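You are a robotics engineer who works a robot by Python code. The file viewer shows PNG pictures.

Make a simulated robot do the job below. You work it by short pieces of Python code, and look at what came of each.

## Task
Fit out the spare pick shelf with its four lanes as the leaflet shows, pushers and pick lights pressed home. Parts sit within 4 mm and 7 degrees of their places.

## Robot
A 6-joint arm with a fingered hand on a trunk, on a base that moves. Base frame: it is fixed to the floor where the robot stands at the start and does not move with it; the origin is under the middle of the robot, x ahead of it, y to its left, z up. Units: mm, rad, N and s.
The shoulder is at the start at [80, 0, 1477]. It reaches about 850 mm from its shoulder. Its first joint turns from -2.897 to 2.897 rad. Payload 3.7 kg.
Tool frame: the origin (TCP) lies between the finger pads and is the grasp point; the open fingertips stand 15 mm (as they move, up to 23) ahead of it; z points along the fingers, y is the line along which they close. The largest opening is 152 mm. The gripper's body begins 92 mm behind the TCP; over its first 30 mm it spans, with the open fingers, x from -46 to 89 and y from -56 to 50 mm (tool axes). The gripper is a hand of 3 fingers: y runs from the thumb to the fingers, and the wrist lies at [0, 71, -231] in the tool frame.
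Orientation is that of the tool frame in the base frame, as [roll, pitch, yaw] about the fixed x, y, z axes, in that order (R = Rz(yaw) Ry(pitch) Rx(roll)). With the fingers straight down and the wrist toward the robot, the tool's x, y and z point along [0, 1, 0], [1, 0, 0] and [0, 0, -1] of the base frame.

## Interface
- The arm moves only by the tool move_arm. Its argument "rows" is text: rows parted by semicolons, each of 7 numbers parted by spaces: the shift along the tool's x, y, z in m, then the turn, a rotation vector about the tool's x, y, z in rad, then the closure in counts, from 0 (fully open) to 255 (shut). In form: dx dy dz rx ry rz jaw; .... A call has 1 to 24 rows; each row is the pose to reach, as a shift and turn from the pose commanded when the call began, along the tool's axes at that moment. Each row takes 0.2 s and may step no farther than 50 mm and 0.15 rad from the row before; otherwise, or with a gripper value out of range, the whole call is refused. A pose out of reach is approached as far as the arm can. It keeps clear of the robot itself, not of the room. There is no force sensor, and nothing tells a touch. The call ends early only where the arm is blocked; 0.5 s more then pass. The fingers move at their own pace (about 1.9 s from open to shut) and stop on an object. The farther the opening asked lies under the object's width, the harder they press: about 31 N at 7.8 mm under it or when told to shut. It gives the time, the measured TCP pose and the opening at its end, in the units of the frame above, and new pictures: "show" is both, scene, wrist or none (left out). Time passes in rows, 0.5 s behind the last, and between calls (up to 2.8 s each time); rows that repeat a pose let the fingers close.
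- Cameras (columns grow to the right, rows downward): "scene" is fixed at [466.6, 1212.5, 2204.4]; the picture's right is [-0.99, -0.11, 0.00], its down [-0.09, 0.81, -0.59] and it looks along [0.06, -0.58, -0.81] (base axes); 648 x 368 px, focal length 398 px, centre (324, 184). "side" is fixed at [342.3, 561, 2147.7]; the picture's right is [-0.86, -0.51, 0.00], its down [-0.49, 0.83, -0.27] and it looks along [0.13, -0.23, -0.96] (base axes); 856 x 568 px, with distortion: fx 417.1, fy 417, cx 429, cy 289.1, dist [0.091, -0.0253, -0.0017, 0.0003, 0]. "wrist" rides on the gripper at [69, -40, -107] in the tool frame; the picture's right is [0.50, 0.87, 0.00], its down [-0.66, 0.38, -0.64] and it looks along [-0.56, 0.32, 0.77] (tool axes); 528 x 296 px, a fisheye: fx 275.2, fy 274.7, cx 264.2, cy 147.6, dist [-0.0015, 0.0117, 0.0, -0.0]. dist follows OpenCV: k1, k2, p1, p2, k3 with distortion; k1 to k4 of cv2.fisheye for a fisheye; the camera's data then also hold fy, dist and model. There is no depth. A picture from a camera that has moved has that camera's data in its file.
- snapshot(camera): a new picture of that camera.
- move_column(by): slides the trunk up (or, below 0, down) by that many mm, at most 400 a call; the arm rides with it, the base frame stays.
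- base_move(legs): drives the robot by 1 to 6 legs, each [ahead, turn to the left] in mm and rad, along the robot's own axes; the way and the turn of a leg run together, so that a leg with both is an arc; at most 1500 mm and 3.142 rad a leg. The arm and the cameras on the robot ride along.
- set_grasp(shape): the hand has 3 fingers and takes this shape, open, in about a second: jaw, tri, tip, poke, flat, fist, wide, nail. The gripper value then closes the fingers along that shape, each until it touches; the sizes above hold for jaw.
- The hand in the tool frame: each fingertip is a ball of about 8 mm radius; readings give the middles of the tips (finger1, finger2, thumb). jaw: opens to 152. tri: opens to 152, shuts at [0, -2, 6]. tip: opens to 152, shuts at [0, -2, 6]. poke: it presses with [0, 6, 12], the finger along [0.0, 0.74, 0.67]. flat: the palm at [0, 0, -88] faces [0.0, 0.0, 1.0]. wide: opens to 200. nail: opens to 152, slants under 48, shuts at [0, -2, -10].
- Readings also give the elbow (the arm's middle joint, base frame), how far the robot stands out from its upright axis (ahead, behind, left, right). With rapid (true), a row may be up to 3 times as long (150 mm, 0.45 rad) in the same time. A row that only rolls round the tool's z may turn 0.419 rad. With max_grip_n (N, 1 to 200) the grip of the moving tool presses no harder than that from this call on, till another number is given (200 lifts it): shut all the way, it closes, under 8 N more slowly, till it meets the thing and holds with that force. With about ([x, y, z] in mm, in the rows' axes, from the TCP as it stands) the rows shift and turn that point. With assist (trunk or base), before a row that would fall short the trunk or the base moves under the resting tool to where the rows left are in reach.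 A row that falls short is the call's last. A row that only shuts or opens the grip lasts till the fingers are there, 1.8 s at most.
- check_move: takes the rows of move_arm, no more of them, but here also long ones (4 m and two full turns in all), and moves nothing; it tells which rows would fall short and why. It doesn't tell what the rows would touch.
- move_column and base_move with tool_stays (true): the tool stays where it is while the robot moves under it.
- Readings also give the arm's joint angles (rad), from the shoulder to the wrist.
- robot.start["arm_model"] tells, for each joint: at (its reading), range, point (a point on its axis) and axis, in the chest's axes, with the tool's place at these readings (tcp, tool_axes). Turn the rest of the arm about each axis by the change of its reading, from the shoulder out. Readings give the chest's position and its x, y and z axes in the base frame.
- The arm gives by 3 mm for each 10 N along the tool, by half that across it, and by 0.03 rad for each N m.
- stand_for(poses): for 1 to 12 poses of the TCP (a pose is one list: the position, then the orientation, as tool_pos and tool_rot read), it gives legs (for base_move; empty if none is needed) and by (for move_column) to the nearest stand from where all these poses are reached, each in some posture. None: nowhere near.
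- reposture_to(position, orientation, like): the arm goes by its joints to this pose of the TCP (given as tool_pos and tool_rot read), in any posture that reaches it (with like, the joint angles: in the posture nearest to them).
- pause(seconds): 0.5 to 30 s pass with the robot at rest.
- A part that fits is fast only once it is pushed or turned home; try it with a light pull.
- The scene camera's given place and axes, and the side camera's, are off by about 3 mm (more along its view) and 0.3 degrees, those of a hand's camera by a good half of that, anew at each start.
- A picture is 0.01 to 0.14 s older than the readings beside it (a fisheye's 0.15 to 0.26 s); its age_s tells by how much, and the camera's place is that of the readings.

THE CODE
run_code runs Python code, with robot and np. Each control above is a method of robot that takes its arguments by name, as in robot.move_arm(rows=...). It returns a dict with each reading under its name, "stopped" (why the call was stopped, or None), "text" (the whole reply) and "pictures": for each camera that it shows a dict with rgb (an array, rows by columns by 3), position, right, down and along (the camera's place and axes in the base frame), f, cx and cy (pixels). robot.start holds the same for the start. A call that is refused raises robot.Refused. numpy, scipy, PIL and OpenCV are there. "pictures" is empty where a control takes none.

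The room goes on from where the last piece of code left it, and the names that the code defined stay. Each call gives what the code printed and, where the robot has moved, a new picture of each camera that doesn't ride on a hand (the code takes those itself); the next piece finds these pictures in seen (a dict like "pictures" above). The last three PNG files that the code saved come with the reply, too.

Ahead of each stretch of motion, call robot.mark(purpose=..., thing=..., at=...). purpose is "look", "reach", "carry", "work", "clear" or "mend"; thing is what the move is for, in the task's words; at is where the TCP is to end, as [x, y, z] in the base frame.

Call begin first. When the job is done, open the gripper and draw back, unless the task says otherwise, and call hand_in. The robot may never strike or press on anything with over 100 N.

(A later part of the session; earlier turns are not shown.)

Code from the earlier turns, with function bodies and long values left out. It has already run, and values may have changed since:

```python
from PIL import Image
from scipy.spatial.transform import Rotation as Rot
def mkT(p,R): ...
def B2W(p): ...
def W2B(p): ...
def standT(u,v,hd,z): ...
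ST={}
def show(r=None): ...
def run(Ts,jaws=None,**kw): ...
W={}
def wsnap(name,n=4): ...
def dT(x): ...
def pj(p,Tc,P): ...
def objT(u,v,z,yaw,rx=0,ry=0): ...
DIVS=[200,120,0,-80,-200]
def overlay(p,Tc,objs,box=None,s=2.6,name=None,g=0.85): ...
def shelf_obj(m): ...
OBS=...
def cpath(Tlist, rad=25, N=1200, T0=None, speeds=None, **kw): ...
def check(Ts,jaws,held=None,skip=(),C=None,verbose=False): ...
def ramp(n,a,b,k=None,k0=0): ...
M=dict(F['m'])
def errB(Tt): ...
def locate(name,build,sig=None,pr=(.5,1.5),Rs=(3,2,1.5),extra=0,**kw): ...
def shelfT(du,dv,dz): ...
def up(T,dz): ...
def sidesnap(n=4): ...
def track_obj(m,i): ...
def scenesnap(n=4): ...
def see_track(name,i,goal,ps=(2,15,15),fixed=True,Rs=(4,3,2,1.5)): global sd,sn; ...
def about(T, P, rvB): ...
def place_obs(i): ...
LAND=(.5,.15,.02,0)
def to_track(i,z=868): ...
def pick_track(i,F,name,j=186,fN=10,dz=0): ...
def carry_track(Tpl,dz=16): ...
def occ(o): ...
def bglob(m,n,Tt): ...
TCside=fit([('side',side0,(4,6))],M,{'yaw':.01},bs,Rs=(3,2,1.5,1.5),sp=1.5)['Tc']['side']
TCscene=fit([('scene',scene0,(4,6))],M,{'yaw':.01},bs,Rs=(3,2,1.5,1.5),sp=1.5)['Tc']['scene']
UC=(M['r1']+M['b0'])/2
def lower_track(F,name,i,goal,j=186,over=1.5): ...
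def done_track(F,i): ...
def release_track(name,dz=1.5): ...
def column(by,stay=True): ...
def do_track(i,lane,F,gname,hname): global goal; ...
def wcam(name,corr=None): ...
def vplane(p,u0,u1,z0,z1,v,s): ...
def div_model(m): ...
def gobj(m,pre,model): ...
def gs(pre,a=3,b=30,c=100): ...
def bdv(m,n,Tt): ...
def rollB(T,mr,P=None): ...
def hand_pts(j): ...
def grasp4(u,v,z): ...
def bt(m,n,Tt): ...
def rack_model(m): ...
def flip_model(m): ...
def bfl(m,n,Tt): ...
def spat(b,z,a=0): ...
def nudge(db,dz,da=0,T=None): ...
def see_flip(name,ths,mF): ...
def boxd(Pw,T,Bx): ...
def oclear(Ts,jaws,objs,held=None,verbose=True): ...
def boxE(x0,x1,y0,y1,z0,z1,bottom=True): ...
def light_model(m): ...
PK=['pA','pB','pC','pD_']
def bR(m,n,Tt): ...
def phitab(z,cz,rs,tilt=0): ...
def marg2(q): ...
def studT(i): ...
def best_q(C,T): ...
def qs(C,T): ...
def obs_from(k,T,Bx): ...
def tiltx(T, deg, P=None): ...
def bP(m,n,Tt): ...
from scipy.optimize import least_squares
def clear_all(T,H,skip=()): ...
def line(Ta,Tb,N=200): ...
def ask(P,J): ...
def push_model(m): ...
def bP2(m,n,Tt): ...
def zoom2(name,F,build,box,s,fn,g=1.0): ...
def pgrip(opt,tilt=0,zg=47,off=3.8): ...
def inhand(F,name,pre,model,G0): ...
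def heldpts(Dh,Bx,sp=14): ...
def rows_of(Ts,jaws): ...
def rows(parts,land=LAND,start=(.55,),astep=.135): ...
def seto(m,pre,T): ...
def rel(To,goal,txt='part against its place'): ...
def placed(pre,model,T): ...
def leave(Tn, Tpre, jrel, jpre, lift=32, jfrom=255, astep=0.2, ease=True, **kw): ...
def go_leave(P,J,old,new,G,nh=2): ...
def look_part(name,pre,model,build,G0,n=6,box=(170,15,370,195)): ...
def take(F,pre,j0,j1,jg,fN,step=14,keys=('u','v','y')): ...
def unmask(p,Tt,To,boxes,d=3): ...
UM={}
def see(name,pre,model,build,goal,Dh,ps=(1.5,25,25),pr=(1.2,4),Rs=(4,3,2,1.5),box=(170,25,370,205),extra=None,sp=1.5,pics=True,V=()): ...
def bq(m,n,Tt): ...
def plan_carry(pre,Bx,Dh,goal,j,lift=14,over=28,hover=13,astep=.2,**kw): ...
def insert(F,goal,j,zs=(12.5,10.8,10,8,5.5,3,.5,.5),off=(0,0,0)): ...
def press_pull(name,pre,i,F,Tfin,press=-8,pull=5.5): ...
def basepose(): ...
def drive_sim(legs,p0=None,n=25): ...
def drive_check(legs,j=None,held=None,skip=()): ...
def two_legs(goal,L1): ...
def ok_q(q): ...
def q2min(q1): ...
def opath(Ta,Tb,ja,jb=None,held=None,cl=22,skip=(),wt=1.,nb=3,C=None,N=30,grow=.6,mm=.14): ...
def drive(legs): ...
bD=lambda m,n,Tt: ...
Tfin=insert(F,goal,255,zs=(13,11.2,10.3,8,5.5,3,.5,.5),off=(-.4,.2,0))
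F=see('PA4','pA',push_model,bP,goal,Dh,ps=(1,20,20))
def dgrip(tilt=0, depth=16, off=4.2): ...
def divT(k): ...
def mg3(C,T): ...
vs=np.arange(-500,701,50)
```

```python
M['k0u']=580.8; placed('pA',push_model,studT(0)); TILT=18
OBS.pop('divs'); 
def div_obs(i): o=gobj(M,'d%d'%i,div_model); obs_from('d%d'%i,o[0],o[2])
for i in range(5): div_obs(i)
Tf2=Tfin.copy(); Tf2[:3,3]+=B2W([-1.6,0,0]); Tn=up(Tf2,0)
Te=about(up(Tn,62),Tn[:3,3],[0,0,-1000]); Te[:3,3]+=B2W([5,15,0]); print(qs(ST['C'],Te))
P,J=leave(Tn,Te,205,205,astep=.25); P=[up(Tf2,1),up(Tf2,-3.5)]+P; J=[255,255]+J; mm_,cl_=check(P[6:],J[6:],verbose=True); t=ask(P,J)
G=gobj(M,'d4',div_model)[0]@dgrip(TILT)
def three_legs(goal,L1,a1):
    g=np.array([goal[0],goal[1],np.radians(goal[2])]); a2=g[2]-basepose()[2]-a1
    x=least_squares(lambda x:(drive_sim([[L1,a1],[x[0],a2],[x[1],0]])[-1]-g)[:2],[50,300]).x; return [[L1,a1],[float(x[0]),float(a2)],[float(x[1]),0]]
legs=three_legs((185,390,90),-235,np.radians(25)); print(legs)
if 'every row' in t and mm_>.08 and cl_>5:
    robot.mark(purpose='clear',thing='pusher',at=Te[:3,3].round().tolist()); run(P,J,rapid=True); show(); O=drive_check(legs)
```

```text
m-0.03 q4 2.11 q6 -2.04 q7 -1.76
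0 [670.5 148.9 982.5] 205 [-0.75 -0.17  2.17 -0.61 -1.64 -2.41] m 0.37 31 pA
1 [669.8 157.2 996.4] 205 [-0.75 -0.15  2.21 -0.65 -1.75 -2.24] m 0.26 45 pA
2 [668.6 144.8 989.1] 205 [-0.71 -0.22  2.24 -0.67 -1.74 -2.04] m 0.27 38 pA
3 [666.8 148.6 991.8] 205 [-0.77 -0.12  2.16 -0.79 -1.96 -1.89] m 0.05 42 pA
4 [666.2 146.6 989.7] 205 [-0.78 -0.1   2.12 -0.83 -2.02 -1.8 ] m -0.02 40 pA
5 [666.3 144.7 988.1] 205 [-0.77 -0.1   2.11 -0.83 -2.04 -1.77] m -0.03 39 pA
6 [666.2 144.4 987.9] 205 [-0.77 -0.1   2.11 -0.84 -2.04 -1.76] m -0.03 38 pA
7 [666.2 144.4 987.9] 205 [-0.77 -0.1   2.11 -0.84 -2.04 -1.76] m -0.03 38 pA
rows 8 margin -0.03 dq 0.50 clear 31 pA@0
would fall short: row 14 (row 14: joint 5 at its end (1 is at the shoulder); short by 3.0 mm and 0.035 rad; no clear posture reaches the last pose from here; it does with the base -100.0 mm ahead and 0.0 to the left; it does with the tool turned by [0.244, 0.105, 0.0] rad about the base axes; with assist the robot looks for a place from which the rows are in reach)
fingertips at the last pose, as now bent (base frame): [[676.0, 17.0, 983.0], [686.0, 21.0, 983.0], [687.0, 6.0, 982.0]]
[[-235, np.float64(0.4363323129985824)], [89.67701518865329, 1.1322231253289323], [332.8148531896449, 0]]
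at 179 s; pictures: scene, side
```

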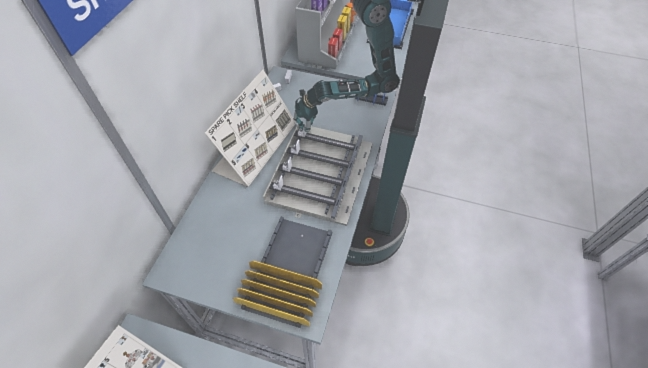

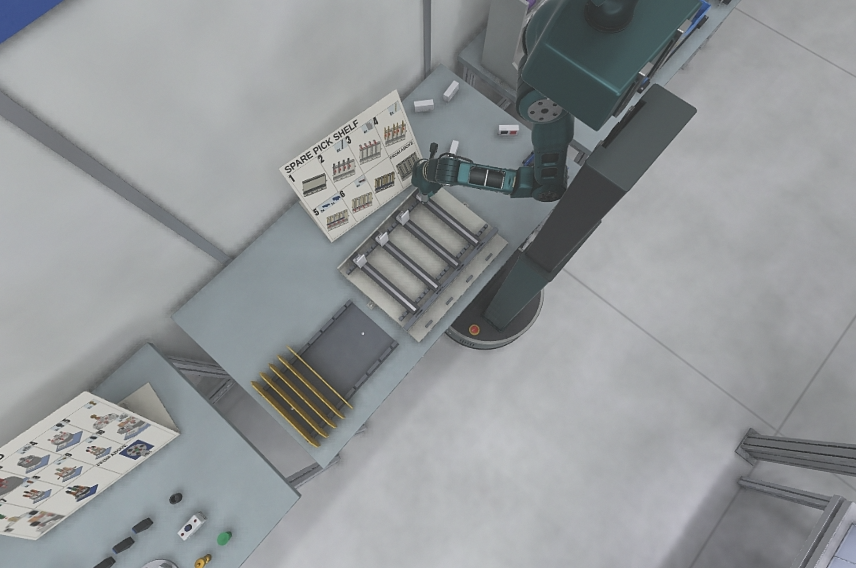

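```python
Te=up(Tn,55); Te[:3,3]+=B2W([3,6,0]); print(qs(ST['C'],Te))
P=[up(Tf2,1),up(Tf2,-3.5),Tn,Tn]+cpath([up(Tn,30),Te],T0=Tn,step=24,land=(.4,)); J=[255,255,255,205]+[205]*(len(P)-4); t=ask(P,J)
if 'every row' in t:
    robot.mark(purpose='clear',thing='pusher',at=Te[:3,3].round().tolist()); run(P,J); show(); O=drive_check(legs)
    wsnap('PA6',6); F=locate('PA6',bP,{k+c:(1.5 if c!='y' else 20) for k in('pA','pD_') for c in 'uvzy'}|{'k0u':1,'k1u':1,'k2u':1,'k3u':1},pr=(1.5,4),sp=1.5); overlay(W['PA6'],F['Tc']['PA6'],bP(F['m'],0,0),name='a.png')
```

```text
m0.27 q4 2.30 q6 -1.33 q7 -2.55
every row is in reach
fingertips at the last pose, as now bent (base frame): [[675.0, 3.0, 976.0], [677.0, 14.0, 976.0], [691.0, 6.0, 975.0]]
t 182.1 at [664.3 137.4 981.1] meas-cmd [0.1 2.  0.2] [ 2.  2. -3.] open 30.5 chest 1477.9
t 182.1 stopped None tcpB [664.3 137.4 981.1] rot [-3.095, -0.021, -1.759] open 30.5 q [-0.649, -0.361, 0.0, 2.299, -0.45, -1.333, -2.532]
  tips [[19.1, 12.2, 5.9], [-20.7, 11.1, 5.8], [-0.1, -23.3, 6.5]] base [366.9  36.4] 0.1 chest z 1477.9
ends [185. 390.] 90.0 column to bench edge 40 base centre to leg 341 hand 32 pA
pAu=683.94(0.13) pAv=131.05(0.21) pAz=875.20(0.63) pAy=-2.81(5.00) pD_u=684.32(0.22) pD_v=231.04(0.94) pD_z=875.20(1.00) pD_y=-9.73(8.12) k0u=582.25(0.19) k1u=580.45(0.56) k2u=581.90(0.39) k3u=581.80(0.63)
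   PA6 n 3657 med 0.24 corr [ 0.6 -0.3  4.  -1.1 -0.5 -0.6]
at 182 s; pictures: scene, side, a.png
```

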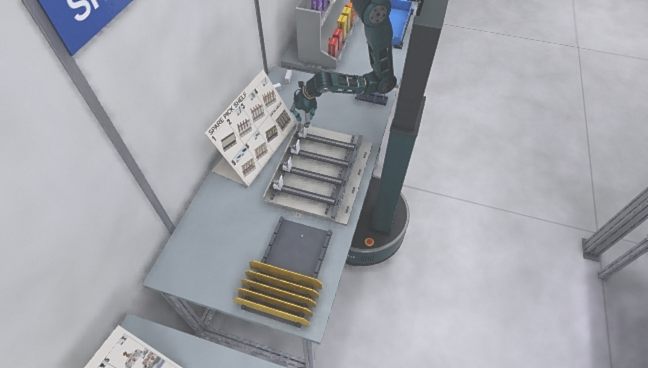

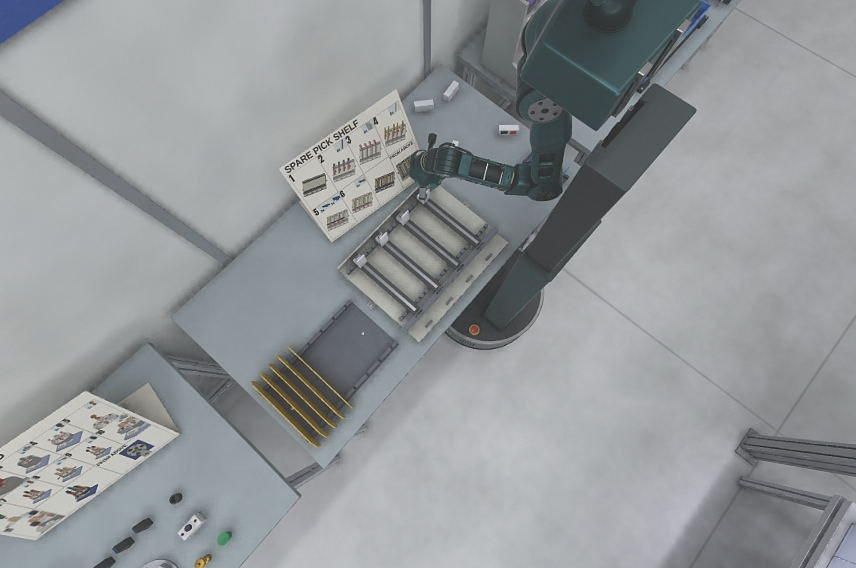

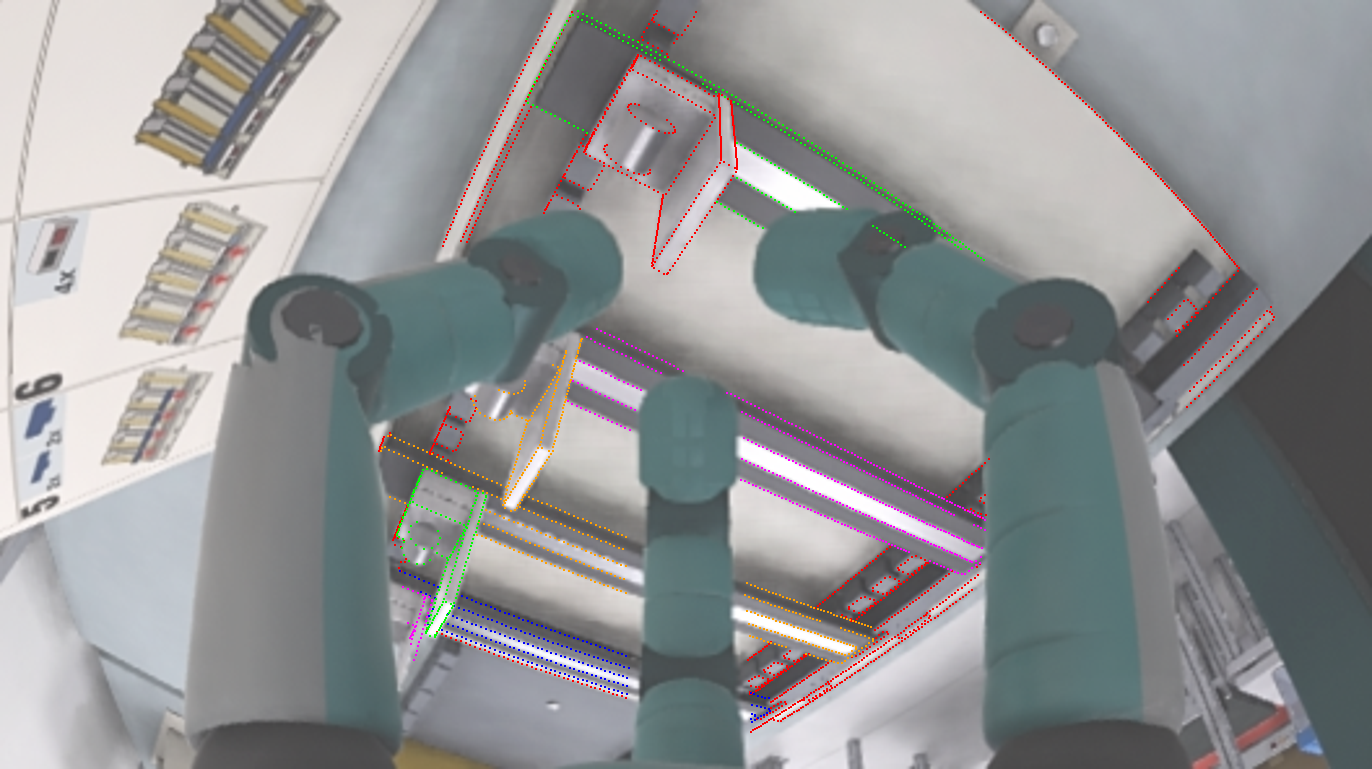

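```python
M['k0u']=580; M['k1u']=580.4; M['pAu']=684; M['pD_u']=684.4
robot.mark(purpose='reach',thing='divider',at=G[:3,3].round().tolist())
drive(three_legs((185,390,90),-235,np.radians(25)))
sd=sidesnap(6); sn=scenesnap(6)
def bV(m,n,Tt): return [shelf_obj(m),gobj(m,'rk',rack_model)]+[gobj(m,'d%d'%i,div_model) for i in range(5)]+[track_obj(m,i) for i in range(4)]+[gobj(m,k,push_model) for k in PK]
overlay(sd,TCside,bV(M,0,0),box=(235,170,515,460),s=4,name='a.png');
print(mg3(ST['C'],G))
```

```text
t 188.7 stopped None tcpB [ 78.9 694.4 980.8] rot [-3.092, -0.021, -0.175] open 30.5 q [-0.649, -0.358, 0.0, 2.297, -0.45, -1.339, -2.534]
  tips [[19.1, 12.2, 5.9], [-20.7, 11.1, 5.8], [-0.1, -23.3, 6.5]] base [180.6 400.3] 90.8 chest z 1477.9
0.36260688806461544
at 189 s; pictures: scene, side, a.png
```

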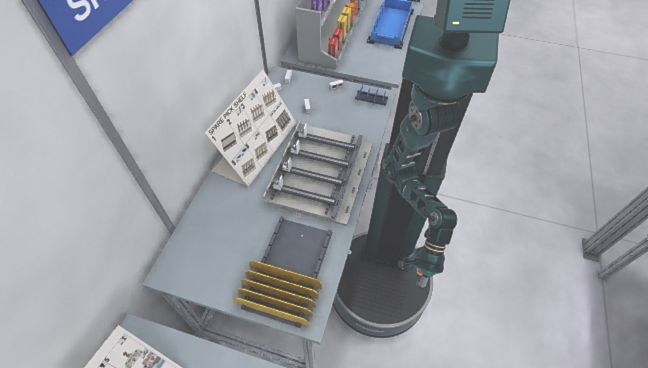

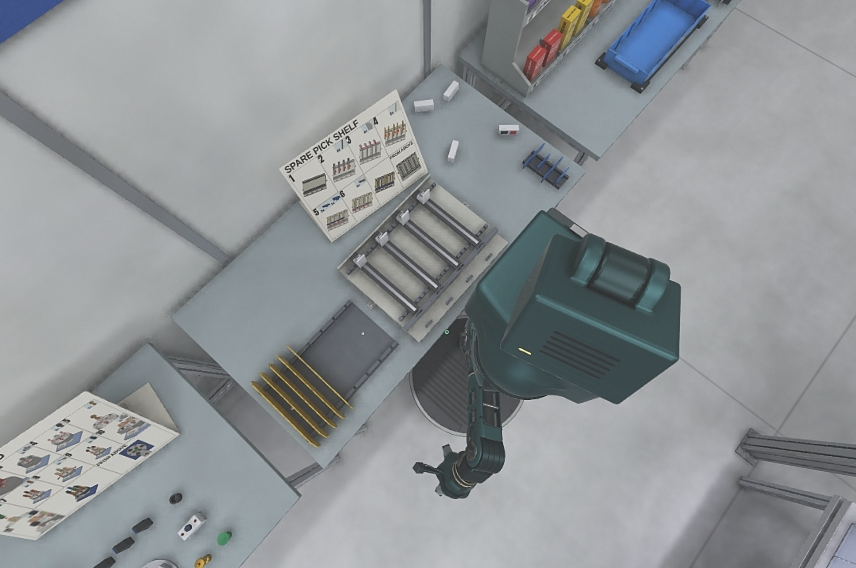

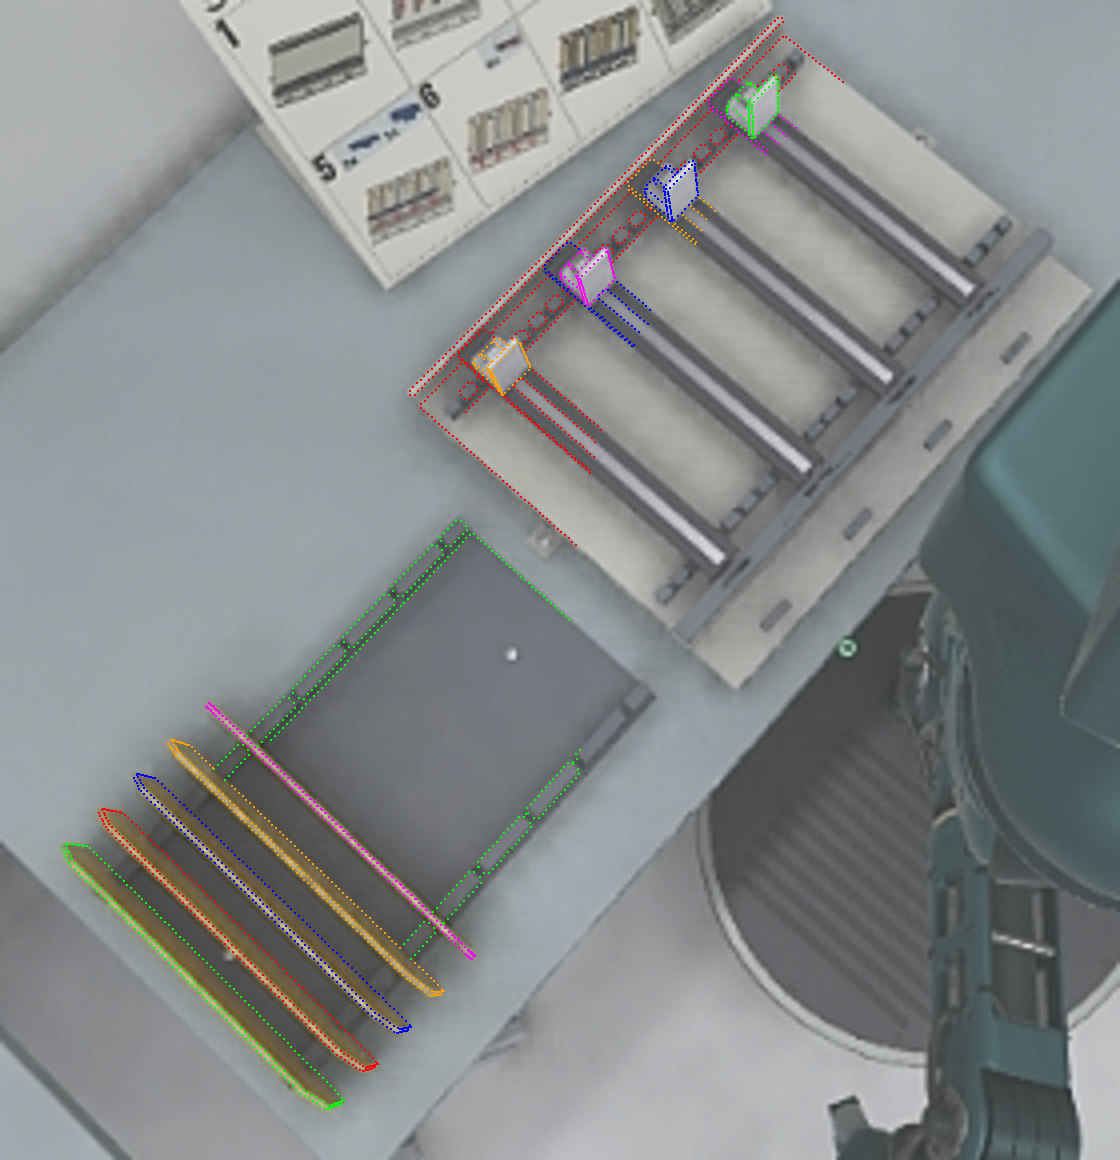

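```python
Tpre=up(G,31); D=opath(ST['cmd'],Tpre,205,200,wt=.4,mm=.12,cl=30); P=rows([(D,48)],astep=.27); J=ramp(len(P),205,200)
mm_,cl_=check(P,J,verbose=True); t=ask(P,J); print([int(np.degrees(np.arccos(-T[2,2]))) for T in P])
```

```text
0 [ 87.  701.4 977.4] 204 [-0.63 -0.33  2.26 -0.51 -1.41 -2.41] m 0.30 272 bench
1 [100.7 714.5 973.9] 204 [-0.58 -0.27  2.21 -0.61 -1.51 -2.22] m 0.35 262 bench
2 [115.  729.1 972.5] 204 [-0.53 -0.23  2.17 -0.69 -1.61 -2.02] m 0.39 249 bench
3 [130.8 744.1 972. ] 204 [-0.48 -0.19  2.12 -0.75 -1.7  -1.83] m 0.31 233 bench
4 [149.1 758.8 971.5] 204 [-0.41 -0.16  2.09 -0.78 -1.77 -1.63] m 0.24 216 bench
5 [170.2 772.3 970.3] 203 [-0.33 -0.14  2.06 -0.79 -1.82 -1.42] m 0.18 198 d0
6 [193.4 783.7 968. ] 203 [-0.24 -0.13  2.04 -0.76 -1.86 -1.21] m 0.15 177 d0
7 [217.4 793.3 964.8] 203 [-0.14 -0.12  2.02 -0.69 -1.88 -1.  ] m 0.13 158 d0
8 [240.1 801.4 961.6] 203 [-0.03 -0.12  2.   -0.59 -1.89 -0.78] m 0.12 140 d0
9 [261.6 809.4 959. ] 203 [ 0.07 -0.1   1.98 -0.48 -1.89 -0.58] m 0.12 122 d1
10 [282.8 818.5 957.6] 202 [ 0.16 -0.08  1.95 -0.36 -1.88 -0.37] m 0.12 106 d1
11 [304.4 829.1 957.5] 202 [ 0.25 -0.04  1.91 -0.23 -1.88 -0.17] m 0.13 91 d1
12 [327.5 841.4 959. ] 202 [ 0.33  0.01  1.86 -0.09 -1.87  0.04] m 0.13 79 d1
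13 [352.7 855.4 961.9] 202 [ 0.4   0.08  1.79  0.03 -1.86  0.26] m 0.14 65 d2
14 [379.6 870.  966.2] 202 [ 0.46  0.16  1.71  0.15 -1.84  0.5 ] m 0.17 59 d3
15 [407.  883.7 970.5] 201 [ 0.51  0.24  1.61  0.24 -1.79  0.73] m 0.22 58 d3
16 [432.9 894.8 973. ] 201 [ 0.55  0.33  1.5   0.3  -1.71  0.97] m 0.29 63 d4
17 [456.1 902.4 971.6] 201 [ 0.58  0.4   1.39  0.34 -1.6   1.2 ] m 0.40 62 d4
18 [475.7 906.6 964.9] 201 [ 0.6   0.45  1.28  0.36 -1.46  1.42] m 0.55 57 d4
19 [492.5 908.1 953. ] 201 [ 0.62  0.48  1.18  0.36 -1.29  1.64] m 0.72 48 d4
20 [507.5 907.9 936.7] 200 [ 0.64  0.5   1.07  0.35 -1.08  1.86] m 0.92 33 d3
21 [520.8 907.3 918.8] 200 [ 0.66  0.51  0.97  0.33 -0.87  2.07] m 0.93 16 d3
22 [527.2 907.3 910. ] 200 [ 0.67  0.52  0.92  0.32 -0.76  2.17] m 0.83 10 d3
23 [529.4 907.3 907. ] 200 [ 0.67  0.52  0.9   0.31 -0.72  2.21] m 0.79 8 d4
24 [529.4 907.3 907. ] 200 [ 0.67  0.52  0.9   0.31 -0.72  2.21] m 0.79 8 d4
25 [529.4 907.3 907. ] 200 [ 0.67  0.52  0.9   0.31 -0.72  2.21] m 0.79 8 d4
rows 26 margin 0.12 dq 0.24 clear 8 d4@23
every row is in reach
fingertips at the last pose, as now bent (base frame): [[710.0, 776.0, 908.0], [673.0, 784.0, 896.0], [698.0, 814.0, 902.0]]
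[2, 1, 3, 6, 10, 15, 20, 25, 29, 33, 36, 39, 40, 39, 38, 36, 33, 30, 27, 25, 22, 19, 18, 18, 18, 18]
at 189 s; pictures: scene, side
```

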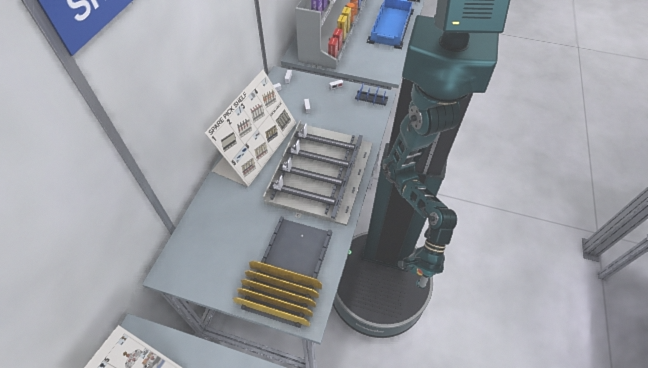

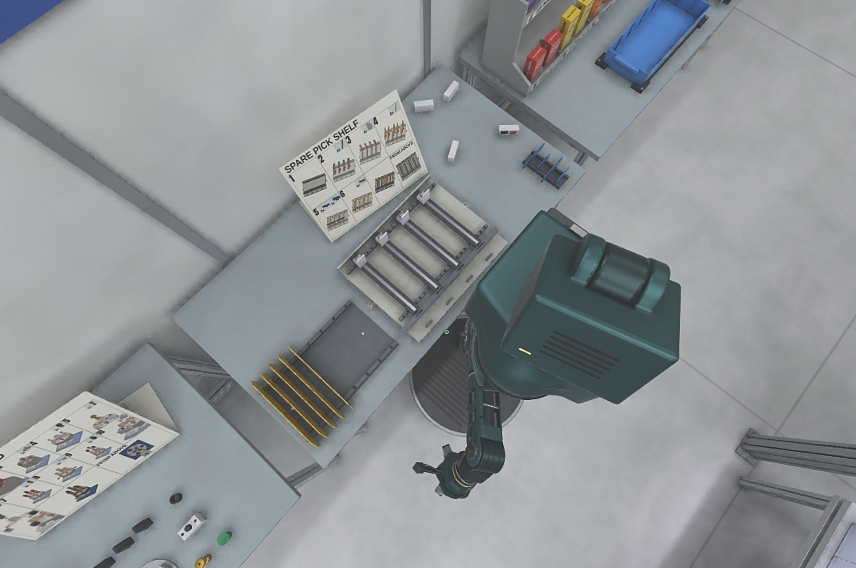

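```python
k=int(len(D)*.43)
P1=rows([(D[:k+1],48)],astep=.29,land=(.6,)); P2=rows([(D[k:],48)],astep=.27); print(len(P1),len(P2))
run(P1,203,rapid=True); run(P2,ramp(len(P2),203,200),rapid=True); show()
def look_div(name,i,n=6):
    pre='d%d'%i; wsnap(name,n); s_={pre+'u':2,pre+'v':1,pre+'y':3,pre+'rx':30}
    for j in range(i): s_.update({'d%drx'%j:20})
    F=locate(name,bV,s_,pr=(1.5,4),sp=2,Rs=(6,4,3,2,1.5)); F['Tn']=F['Tt'][name]; overlay(W[name],F['Tc'][name],bV(F['m'],name,0),name='a.png'); print('true-cmd',errB(F['Tn']))
    F['G']=gobj(F['m'],pre,div_model)[0]@dgrip(TILT); rel(F['Tn'],F['G'],'hand against the grip'); return F
F=look_div('V4a',4)
```

```text
10 16
t 191.1 at [272.4 815.3 959.3] meas-cmd [1.6 2.1 1.1] [-7.  1. -1.] open 30.6 chest 1477.1
t 194.4 at [531.1 910.4 906.6] meas-cmd [ 1.7  3.1 -0.4] [-0.  4. -1.] open 32.0 chest 1477.1
t 194.4 stopped None tcpB [531.1 910.4 906.6] rot [3.138, -0.31, -0.192] open 32.0 q [0.674, 0.529, 0.0, 0.888, 0.318, -0.716, 2.206]
  tips [[20.9, 11.8, 5.8], [-21.2, 11.7, 6.4], [-0.5, -23.5, 6.0]] base [180.6 400.3] 90.7 chest z 1477.1
d4u=529.62(0.28) d4v=910.96(0.26) d4y=-1.30(1.34) d4rx=-7.67(3.47) d0rx=113.66(5.71) d1rx=-4.50(4.48) d2rx=0.10(4.15) d3rx=4.23(4.00)
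   V4a n 2421 med 0.15 corr [-2.   0.8 -0.5 -7.   5.4 -6.9]
true-cmd (array([-0.06,  2.6 ,  0.28]), array([-9.2, -0.8,  3. ]))
hand against the grip mm [ 11.17  -2.49 -29.27] mrad [-3.8  0.8 -4.1]
at 194 s; pictures: scene, side, a.png
```

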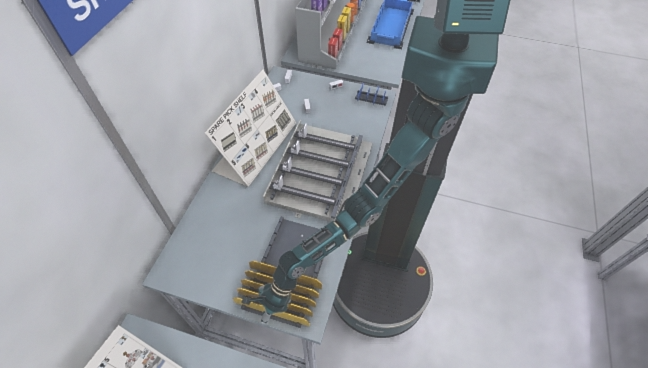

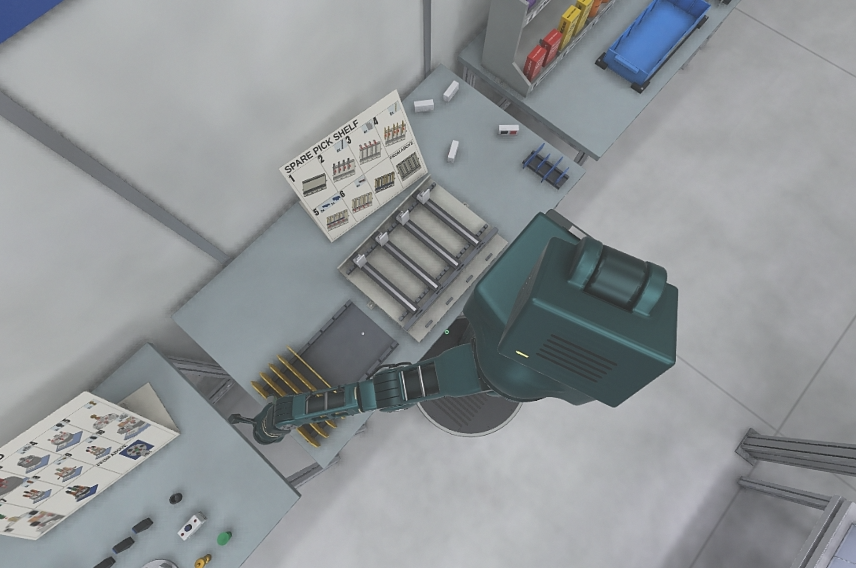

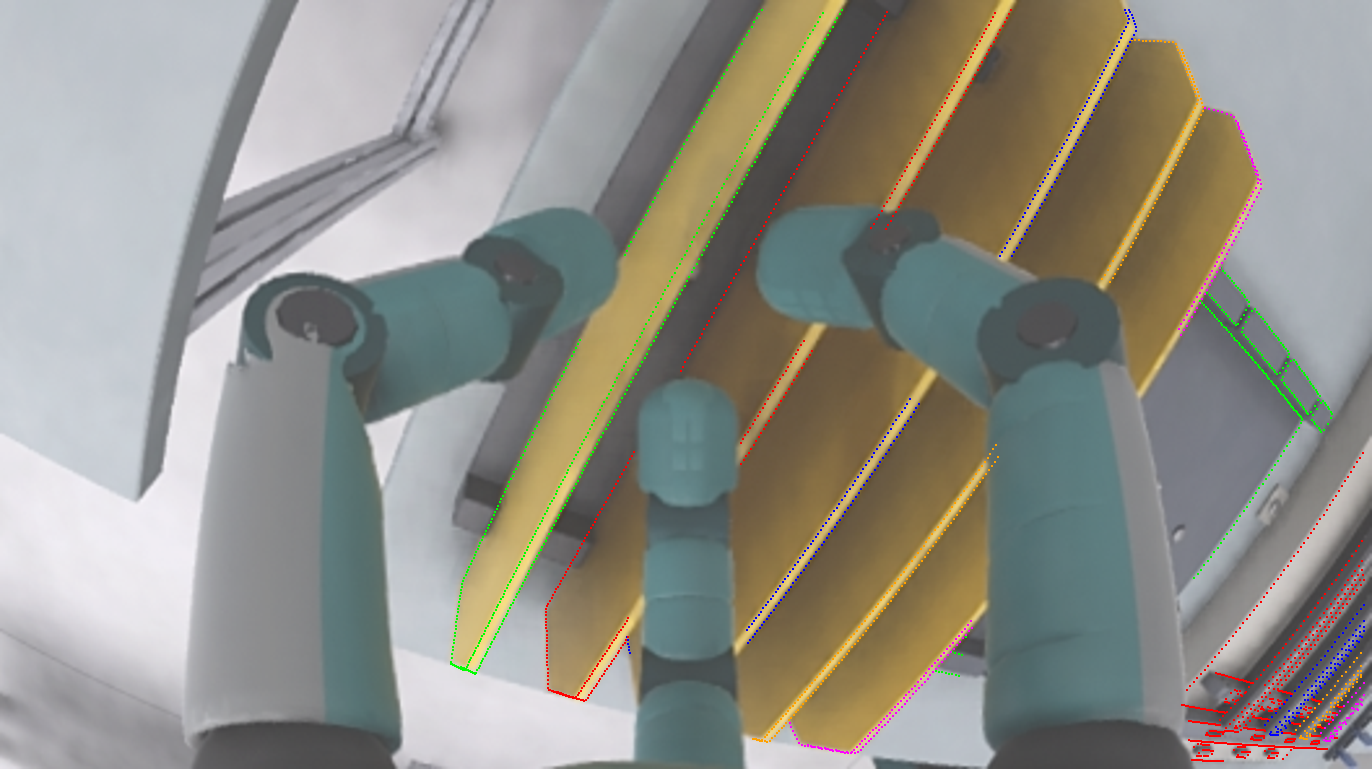

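```python
def take_div(F,i,name):
    pre='d%d'%i; take(F,pre,200,212,255,20,keys=('u','v','y','rx')); wsnap(name,6)
    return see(name,pre,div_model,bV,gobj(M,pre,div_model)[0],np.linalg.inv(dgrip(TILT)),ps=(1.5,10,40),pr=(1.2,4),sp=2.5,box=(160,60,360,240))
UM[div_model]=lambda m:[[(-30,-2,m['dH']-3),(30,2,m['dH'])]]
F2=take_div(F,4,'V4b')
```

```text
m0.69 q4 0.72 q6 -0.58 q7 2.12
t 196.9 at [527.5 905.2 875.6] meas-cmd [-0.4  0.6 -0.1] [-5.  3.  3.] open 3.6 chest 1477.1
t 196.9 stopped None tcpB [527.5 905.2 875.6] rot [3.138, -0.31, -0.19] open 3.6 q [0.674, 0.565, 0.0, 0.693, 0.393, -0.567, 2.112]
  tips [[6.1, 2.2, 7.0], [-6.0, 3.3, 5.0], [0.6, -10.7, 5.7]] base [180.6 400.3] 90.7 chest z 1477.1
d4u=528.31(1.24) d4v=910.59(0.30) d4z=824.14(0.95) d4y=-0.87(2.29) d4ry=1.76(7.63) d4rx=0.99(3.47)
   V4b n 1642 med 0.25 corr [-1.2 -0.8 -0.6  0.5  3.  -3.3]
part against its place mm [-1.31 -0.37 -0.23] mrad [8.7 1.8 0.4]
slip in hand mm [-0.23 -0.54  0.02] mrad [ 5.6  0.4 -2. ]
true-cmd (array([-1.06,  2.61,  0.02]), array([-6.1,  0.6,  5.4]))
at 197 s; pictures: scene, side, a.png, b.png
```

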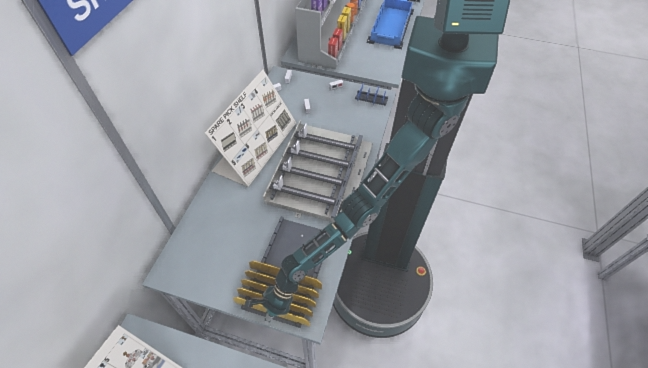

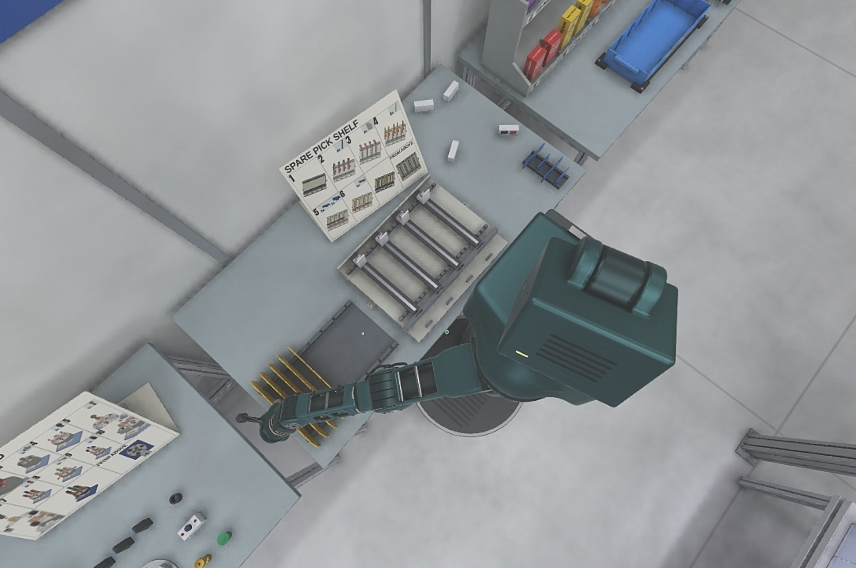

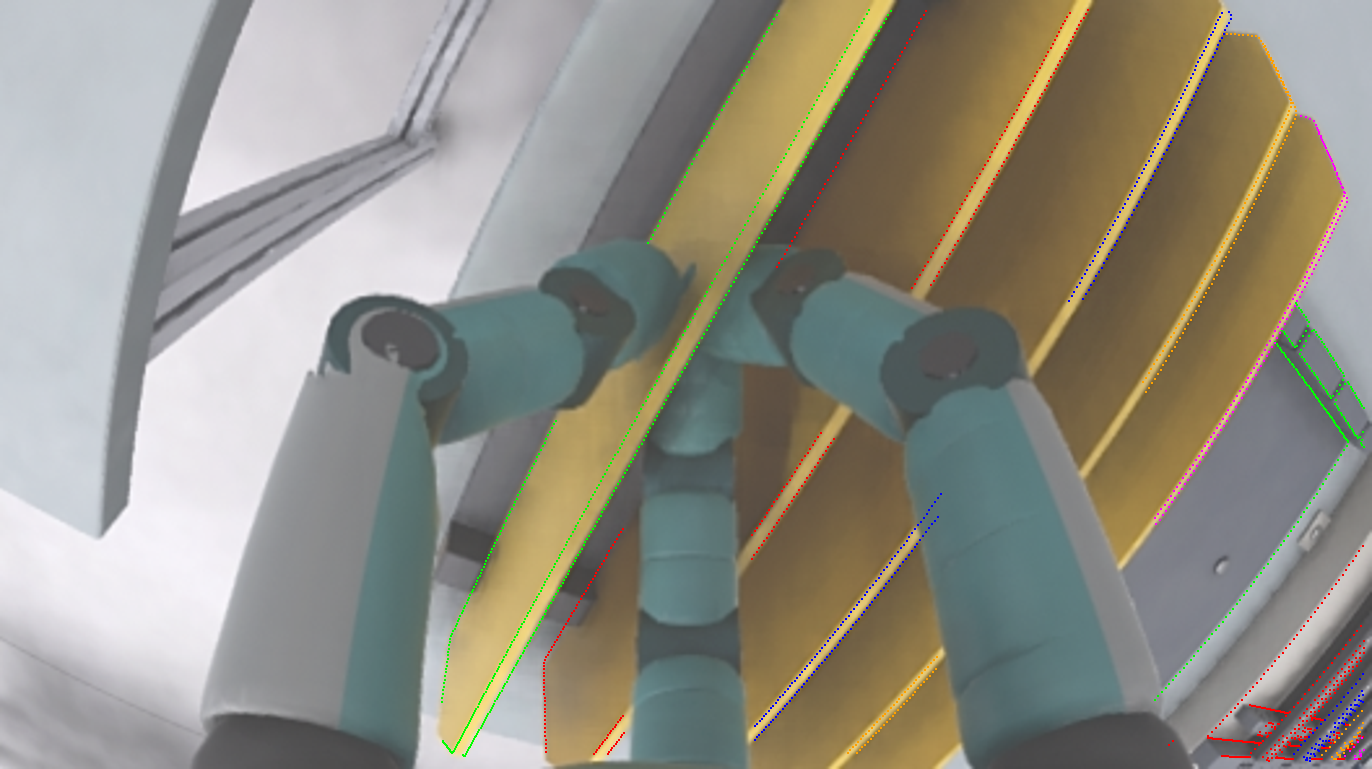

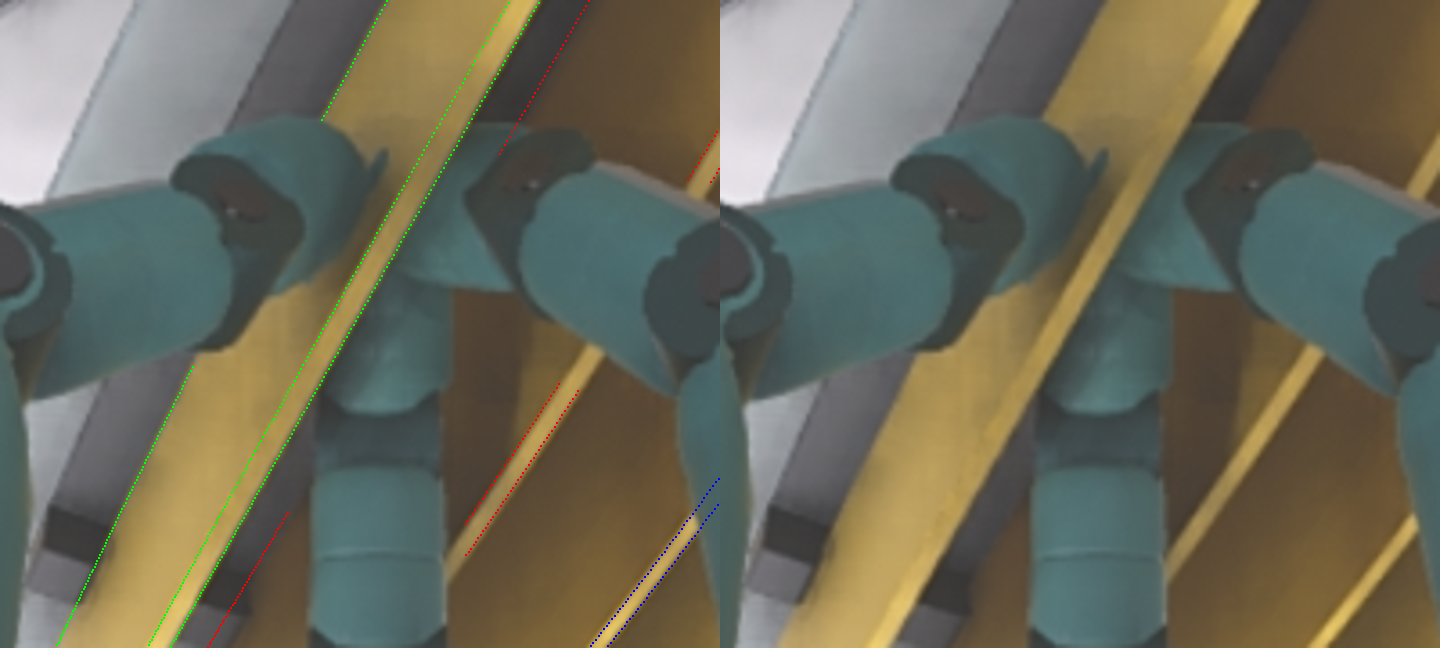

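```python
Dh=dT([0,0,0,0,0,0])@F2['Dh']@dT([.8,0,0,0,0,0]); goal=divT(0); Tpl=goal@np.linalg.inv(Dh)
HD=heldpts(Dh,[np.array([(-138.5,-1.6,0),(138.5,1.6,62)])],sp=16); OBS.pop('d4',None)
Ta=up(ST['cmd'],86); Tm=Ta.copy(); Tm[:3,3]=B2W([W2B(Tpl[:3,3])[0]-18,640,Ta[2,3]]); Tm[:3,:3]=Tpl[:3,:3]; Tb=up(Tpl,50); Tb[:3,3]+=B2W([-2,12,0]); Tc_=up(Tpl,31)
P=cpath([Ta,Tm,Tb,Tc_],rad=[22,60,12],speeds=[24,42,42,18],land=LAND,start=(.4,)); mm_,cl_=check(P,250,HD,skip=('tracks','bar1','bar2','bench'),verbose=True); t=ask(P,255)
```

```text
0 [527.8 904.6 885.1] 250 [ 0.67  0.53  0.8   0.36 -0.63  2.16] m 0.77 7 d3
1 [527.8 904.6 908.8] 250 [ 0.67  0.5   0.96  0.31 -0.75  2.22] m 0.78 16 d3
2 [527.8 904.6 932.1] 250 [ 0.67  0.48  1.08  0.28 -0.85  2.26] m 0.74 27 d3
3 [528.3 900.6 954.5] 250 [ 0.68  0.46  1.2   0.26 -0.94  2.29] m 0.71 28 d3
4 [532.8 863.8 961.7] 250 [ 0.74  0.37  1.37  0.29 -1.04  2.24] m 0.76 24 d3
5 [537.8 823.  961.7] 250 [ 0.82  0.29  1.49  0.34 -1.11  2.18] m 0.82 27 d1
6 [542.8 782.6 961.7] 250 [ 0.91  0.22  1.59  0.39 -1.17  2.1 ] m 0.84 24 d0
7 [547.8 741.8 961.7] 250 [ 1.01  0.17  1.67  0.45 -1.23  2.02] m 0.78 32 d0
8 [552.8 701.4 961.7] 250 [ 1.12  0.12  1.73  0.5  -1.29  1.93] m 0.72 66 d0
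9 [557.7 660.5 961.3] 250 [ 1.23  0.09  1.77  0.56 -1.35  1.83] m 0.65 105 d0
10 [562.2 620.1 960.1] 250 [ 1.36  0.06  1.8   0.61 -1.42  1.73] m 0.59 130 back
11 [566.4 579.3 957.9] 250 [ 1.49  0.06  1.8   0.66 -1.49  1.62] m 0.52 90 back
12 [570.5 538.8 955.4] 250 [ 1.62  0.06  1.78  0.7  -1.56  1.52] m 0.45 53 back
13 [574.5 498.4 952.9] 250 [ 1.74  0.08  1.74  0.73 -1.63  1.42] m 0.38 25 back
14 [577.3 474.1 942.5] 250 [ 1.81  0.1   1.68  0.74 -1.64  1.34] m 0.37 14 back
15 [578.1 469.4 935. ] 250 [ 1.82  0.11  1.65  0.74 -1.63  1.31] m 0.38 6 back
16 [578.3 468.  932.7] 250 [ 1.83  0.11  1.64  0.75 -1.62  1.3 ] m 0.38 4 back
17 [578.3 468.  932.7] 250 [ 1.83  0.11  1.64  0.75 -1.62  1.3 ] m 0.38 4 back
18 [578.3 468.  932.7] 250 [ 1.83  0.11  1.64  0.75 -1.62  1.3 ] m 0.38 4 back
rows 19 margin 0.37 dq 0.17 clear 4 back@16
every row is in reach
fingertips at the last pose, as now bent (base frame): [[664.0, 347.0, 931.0], [653.0, 349.0, 928.0], [661.0, 361.0, 929.0]]
at 197 s; pictures: scene, side
```

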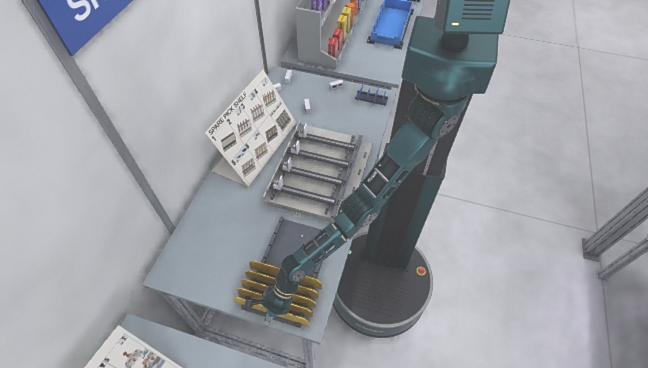

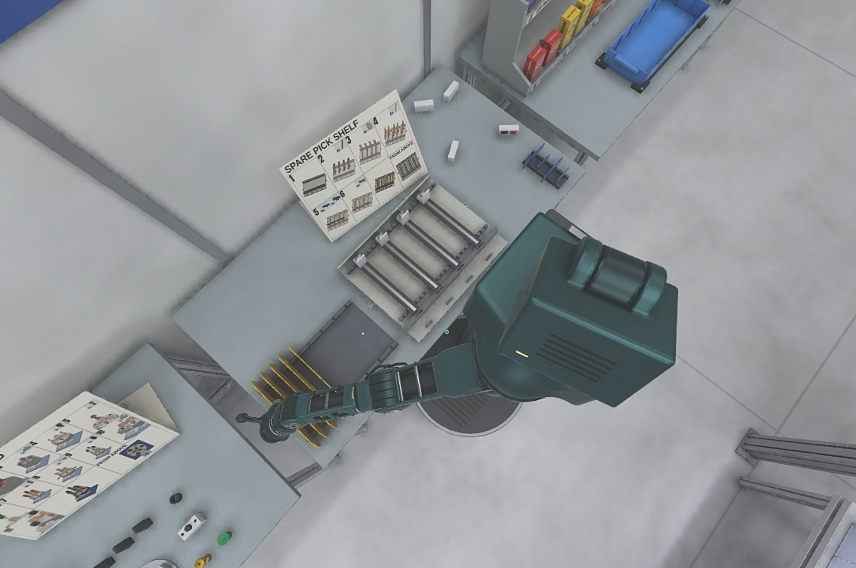

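```python
def see_div(name,i,goal,Dh,ps=(1.5,25,35),fixed=True,Rs=(7,5,3,2,1.5)):
    global sd,sn
    wsnap(name,6); pre='d%d'%i; V=[]
    if fixed: sd=sidesnap(6); sn=scenesnap(6); V=[('side',sd,(.3,.3)),('scene',sn,(.3,.3))]
    F=see(name,pre,div_model,bV,goal,Dh,ps=ps,pr=(1.5,4),sp=2,Rs=Rs,V=V,pics=False)
    overlay(W[name],F['Tc'][name],bV(F['m'],name,0),name='a.png',g=.85)
    if fixed:
        c=pj(sd,TCside,F['To'][:3,3][None])[0].astype(int); c2_=pj(sn,TCscene,F['To'][:3,3][None])[0].astype(int)
        q=dict(sd); q['mask']=None; a_=overlay(q,F['Tc']['side'],[gobj(F['m'],pre,div_model)],box=(c[0]-55,c[1]-50,c[0]+55,c[1]+50),s=6)
        q=dict(sn); q['mask']=None; b_=overlay(q,F['Tc']['scene'],[gobj(F['m'],pre,div_model)],box=(c2_[0]-50,c2_[1]-43,c2_[0]+50,c2_[1]+32),s=8)
        Image.fromarray(np.hstack([a_,b_])).save('b.png')
    return F
Tc_=up(Tpl,35); P=cpath([Ta,Tm,up(Tb,3),Tc_],rad=[22,60,12],speeds=[24,42,42,18],land=LAND,start=(.4,))
robot.mark(purpose='carry',thing='divider',at=Tpl[:3,3].round().tolist())
run(P,255); show(); F=see_div('V4c',4,goal,Dh)
```

```text
t 201.2 at [579.8 469.2 936.2] meas-cmd [ 1.5  1.3 -0.5] [ 2.  2. -1.] open 3.9 chest 1477.1
t 201.2 stopped None tcpB [579.8 469.2 936.2] rot [3.138, -0.313, -0.19] open 3.9 q [1.826, 0.113, 0.0, 1.646, 0.744, -1.632, 1.312]
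  tips [[6.6, 3.6, 5.0], [-5.8, 3.0, 4.1], [-0.1, -10.1, 5.8]] base [180.6 400.3] 90.7 chest z 1477.1
d4u=580.88(0.70) d4v=470.91(0.33) d4z=887.05(0.71) d4y=-8.68(2.80) d4ry=-11.53(9.10) d4rx=-28.81(4.29)
   V4c n 3130 med 0.34 corr [ 0.7 -0.  -1.3  0.1  0.3 -0.8]
   side n 1171 med 0.18 corr [ 0.1  0.1 -0.2 -0.1  0.1 -0.1]
   scene n 1084 med 0.27 corr [ 0.   0.  -0.1 -0.   0.  -0.1]
part against its place mm [ 0.09 -0.41 36.95] mrad [-28.9 -11.4  -6.7]
slip in hand mm [-1.67 -1.36 -0.17] mrad [-29.6 -12.5  -7.5]
true-cmd (array([1.82, 0.9 , 2.12]), array([0.8, 1.1, 0.8]))
at 201 s; pictures: scene, side, a.png, b.png
```

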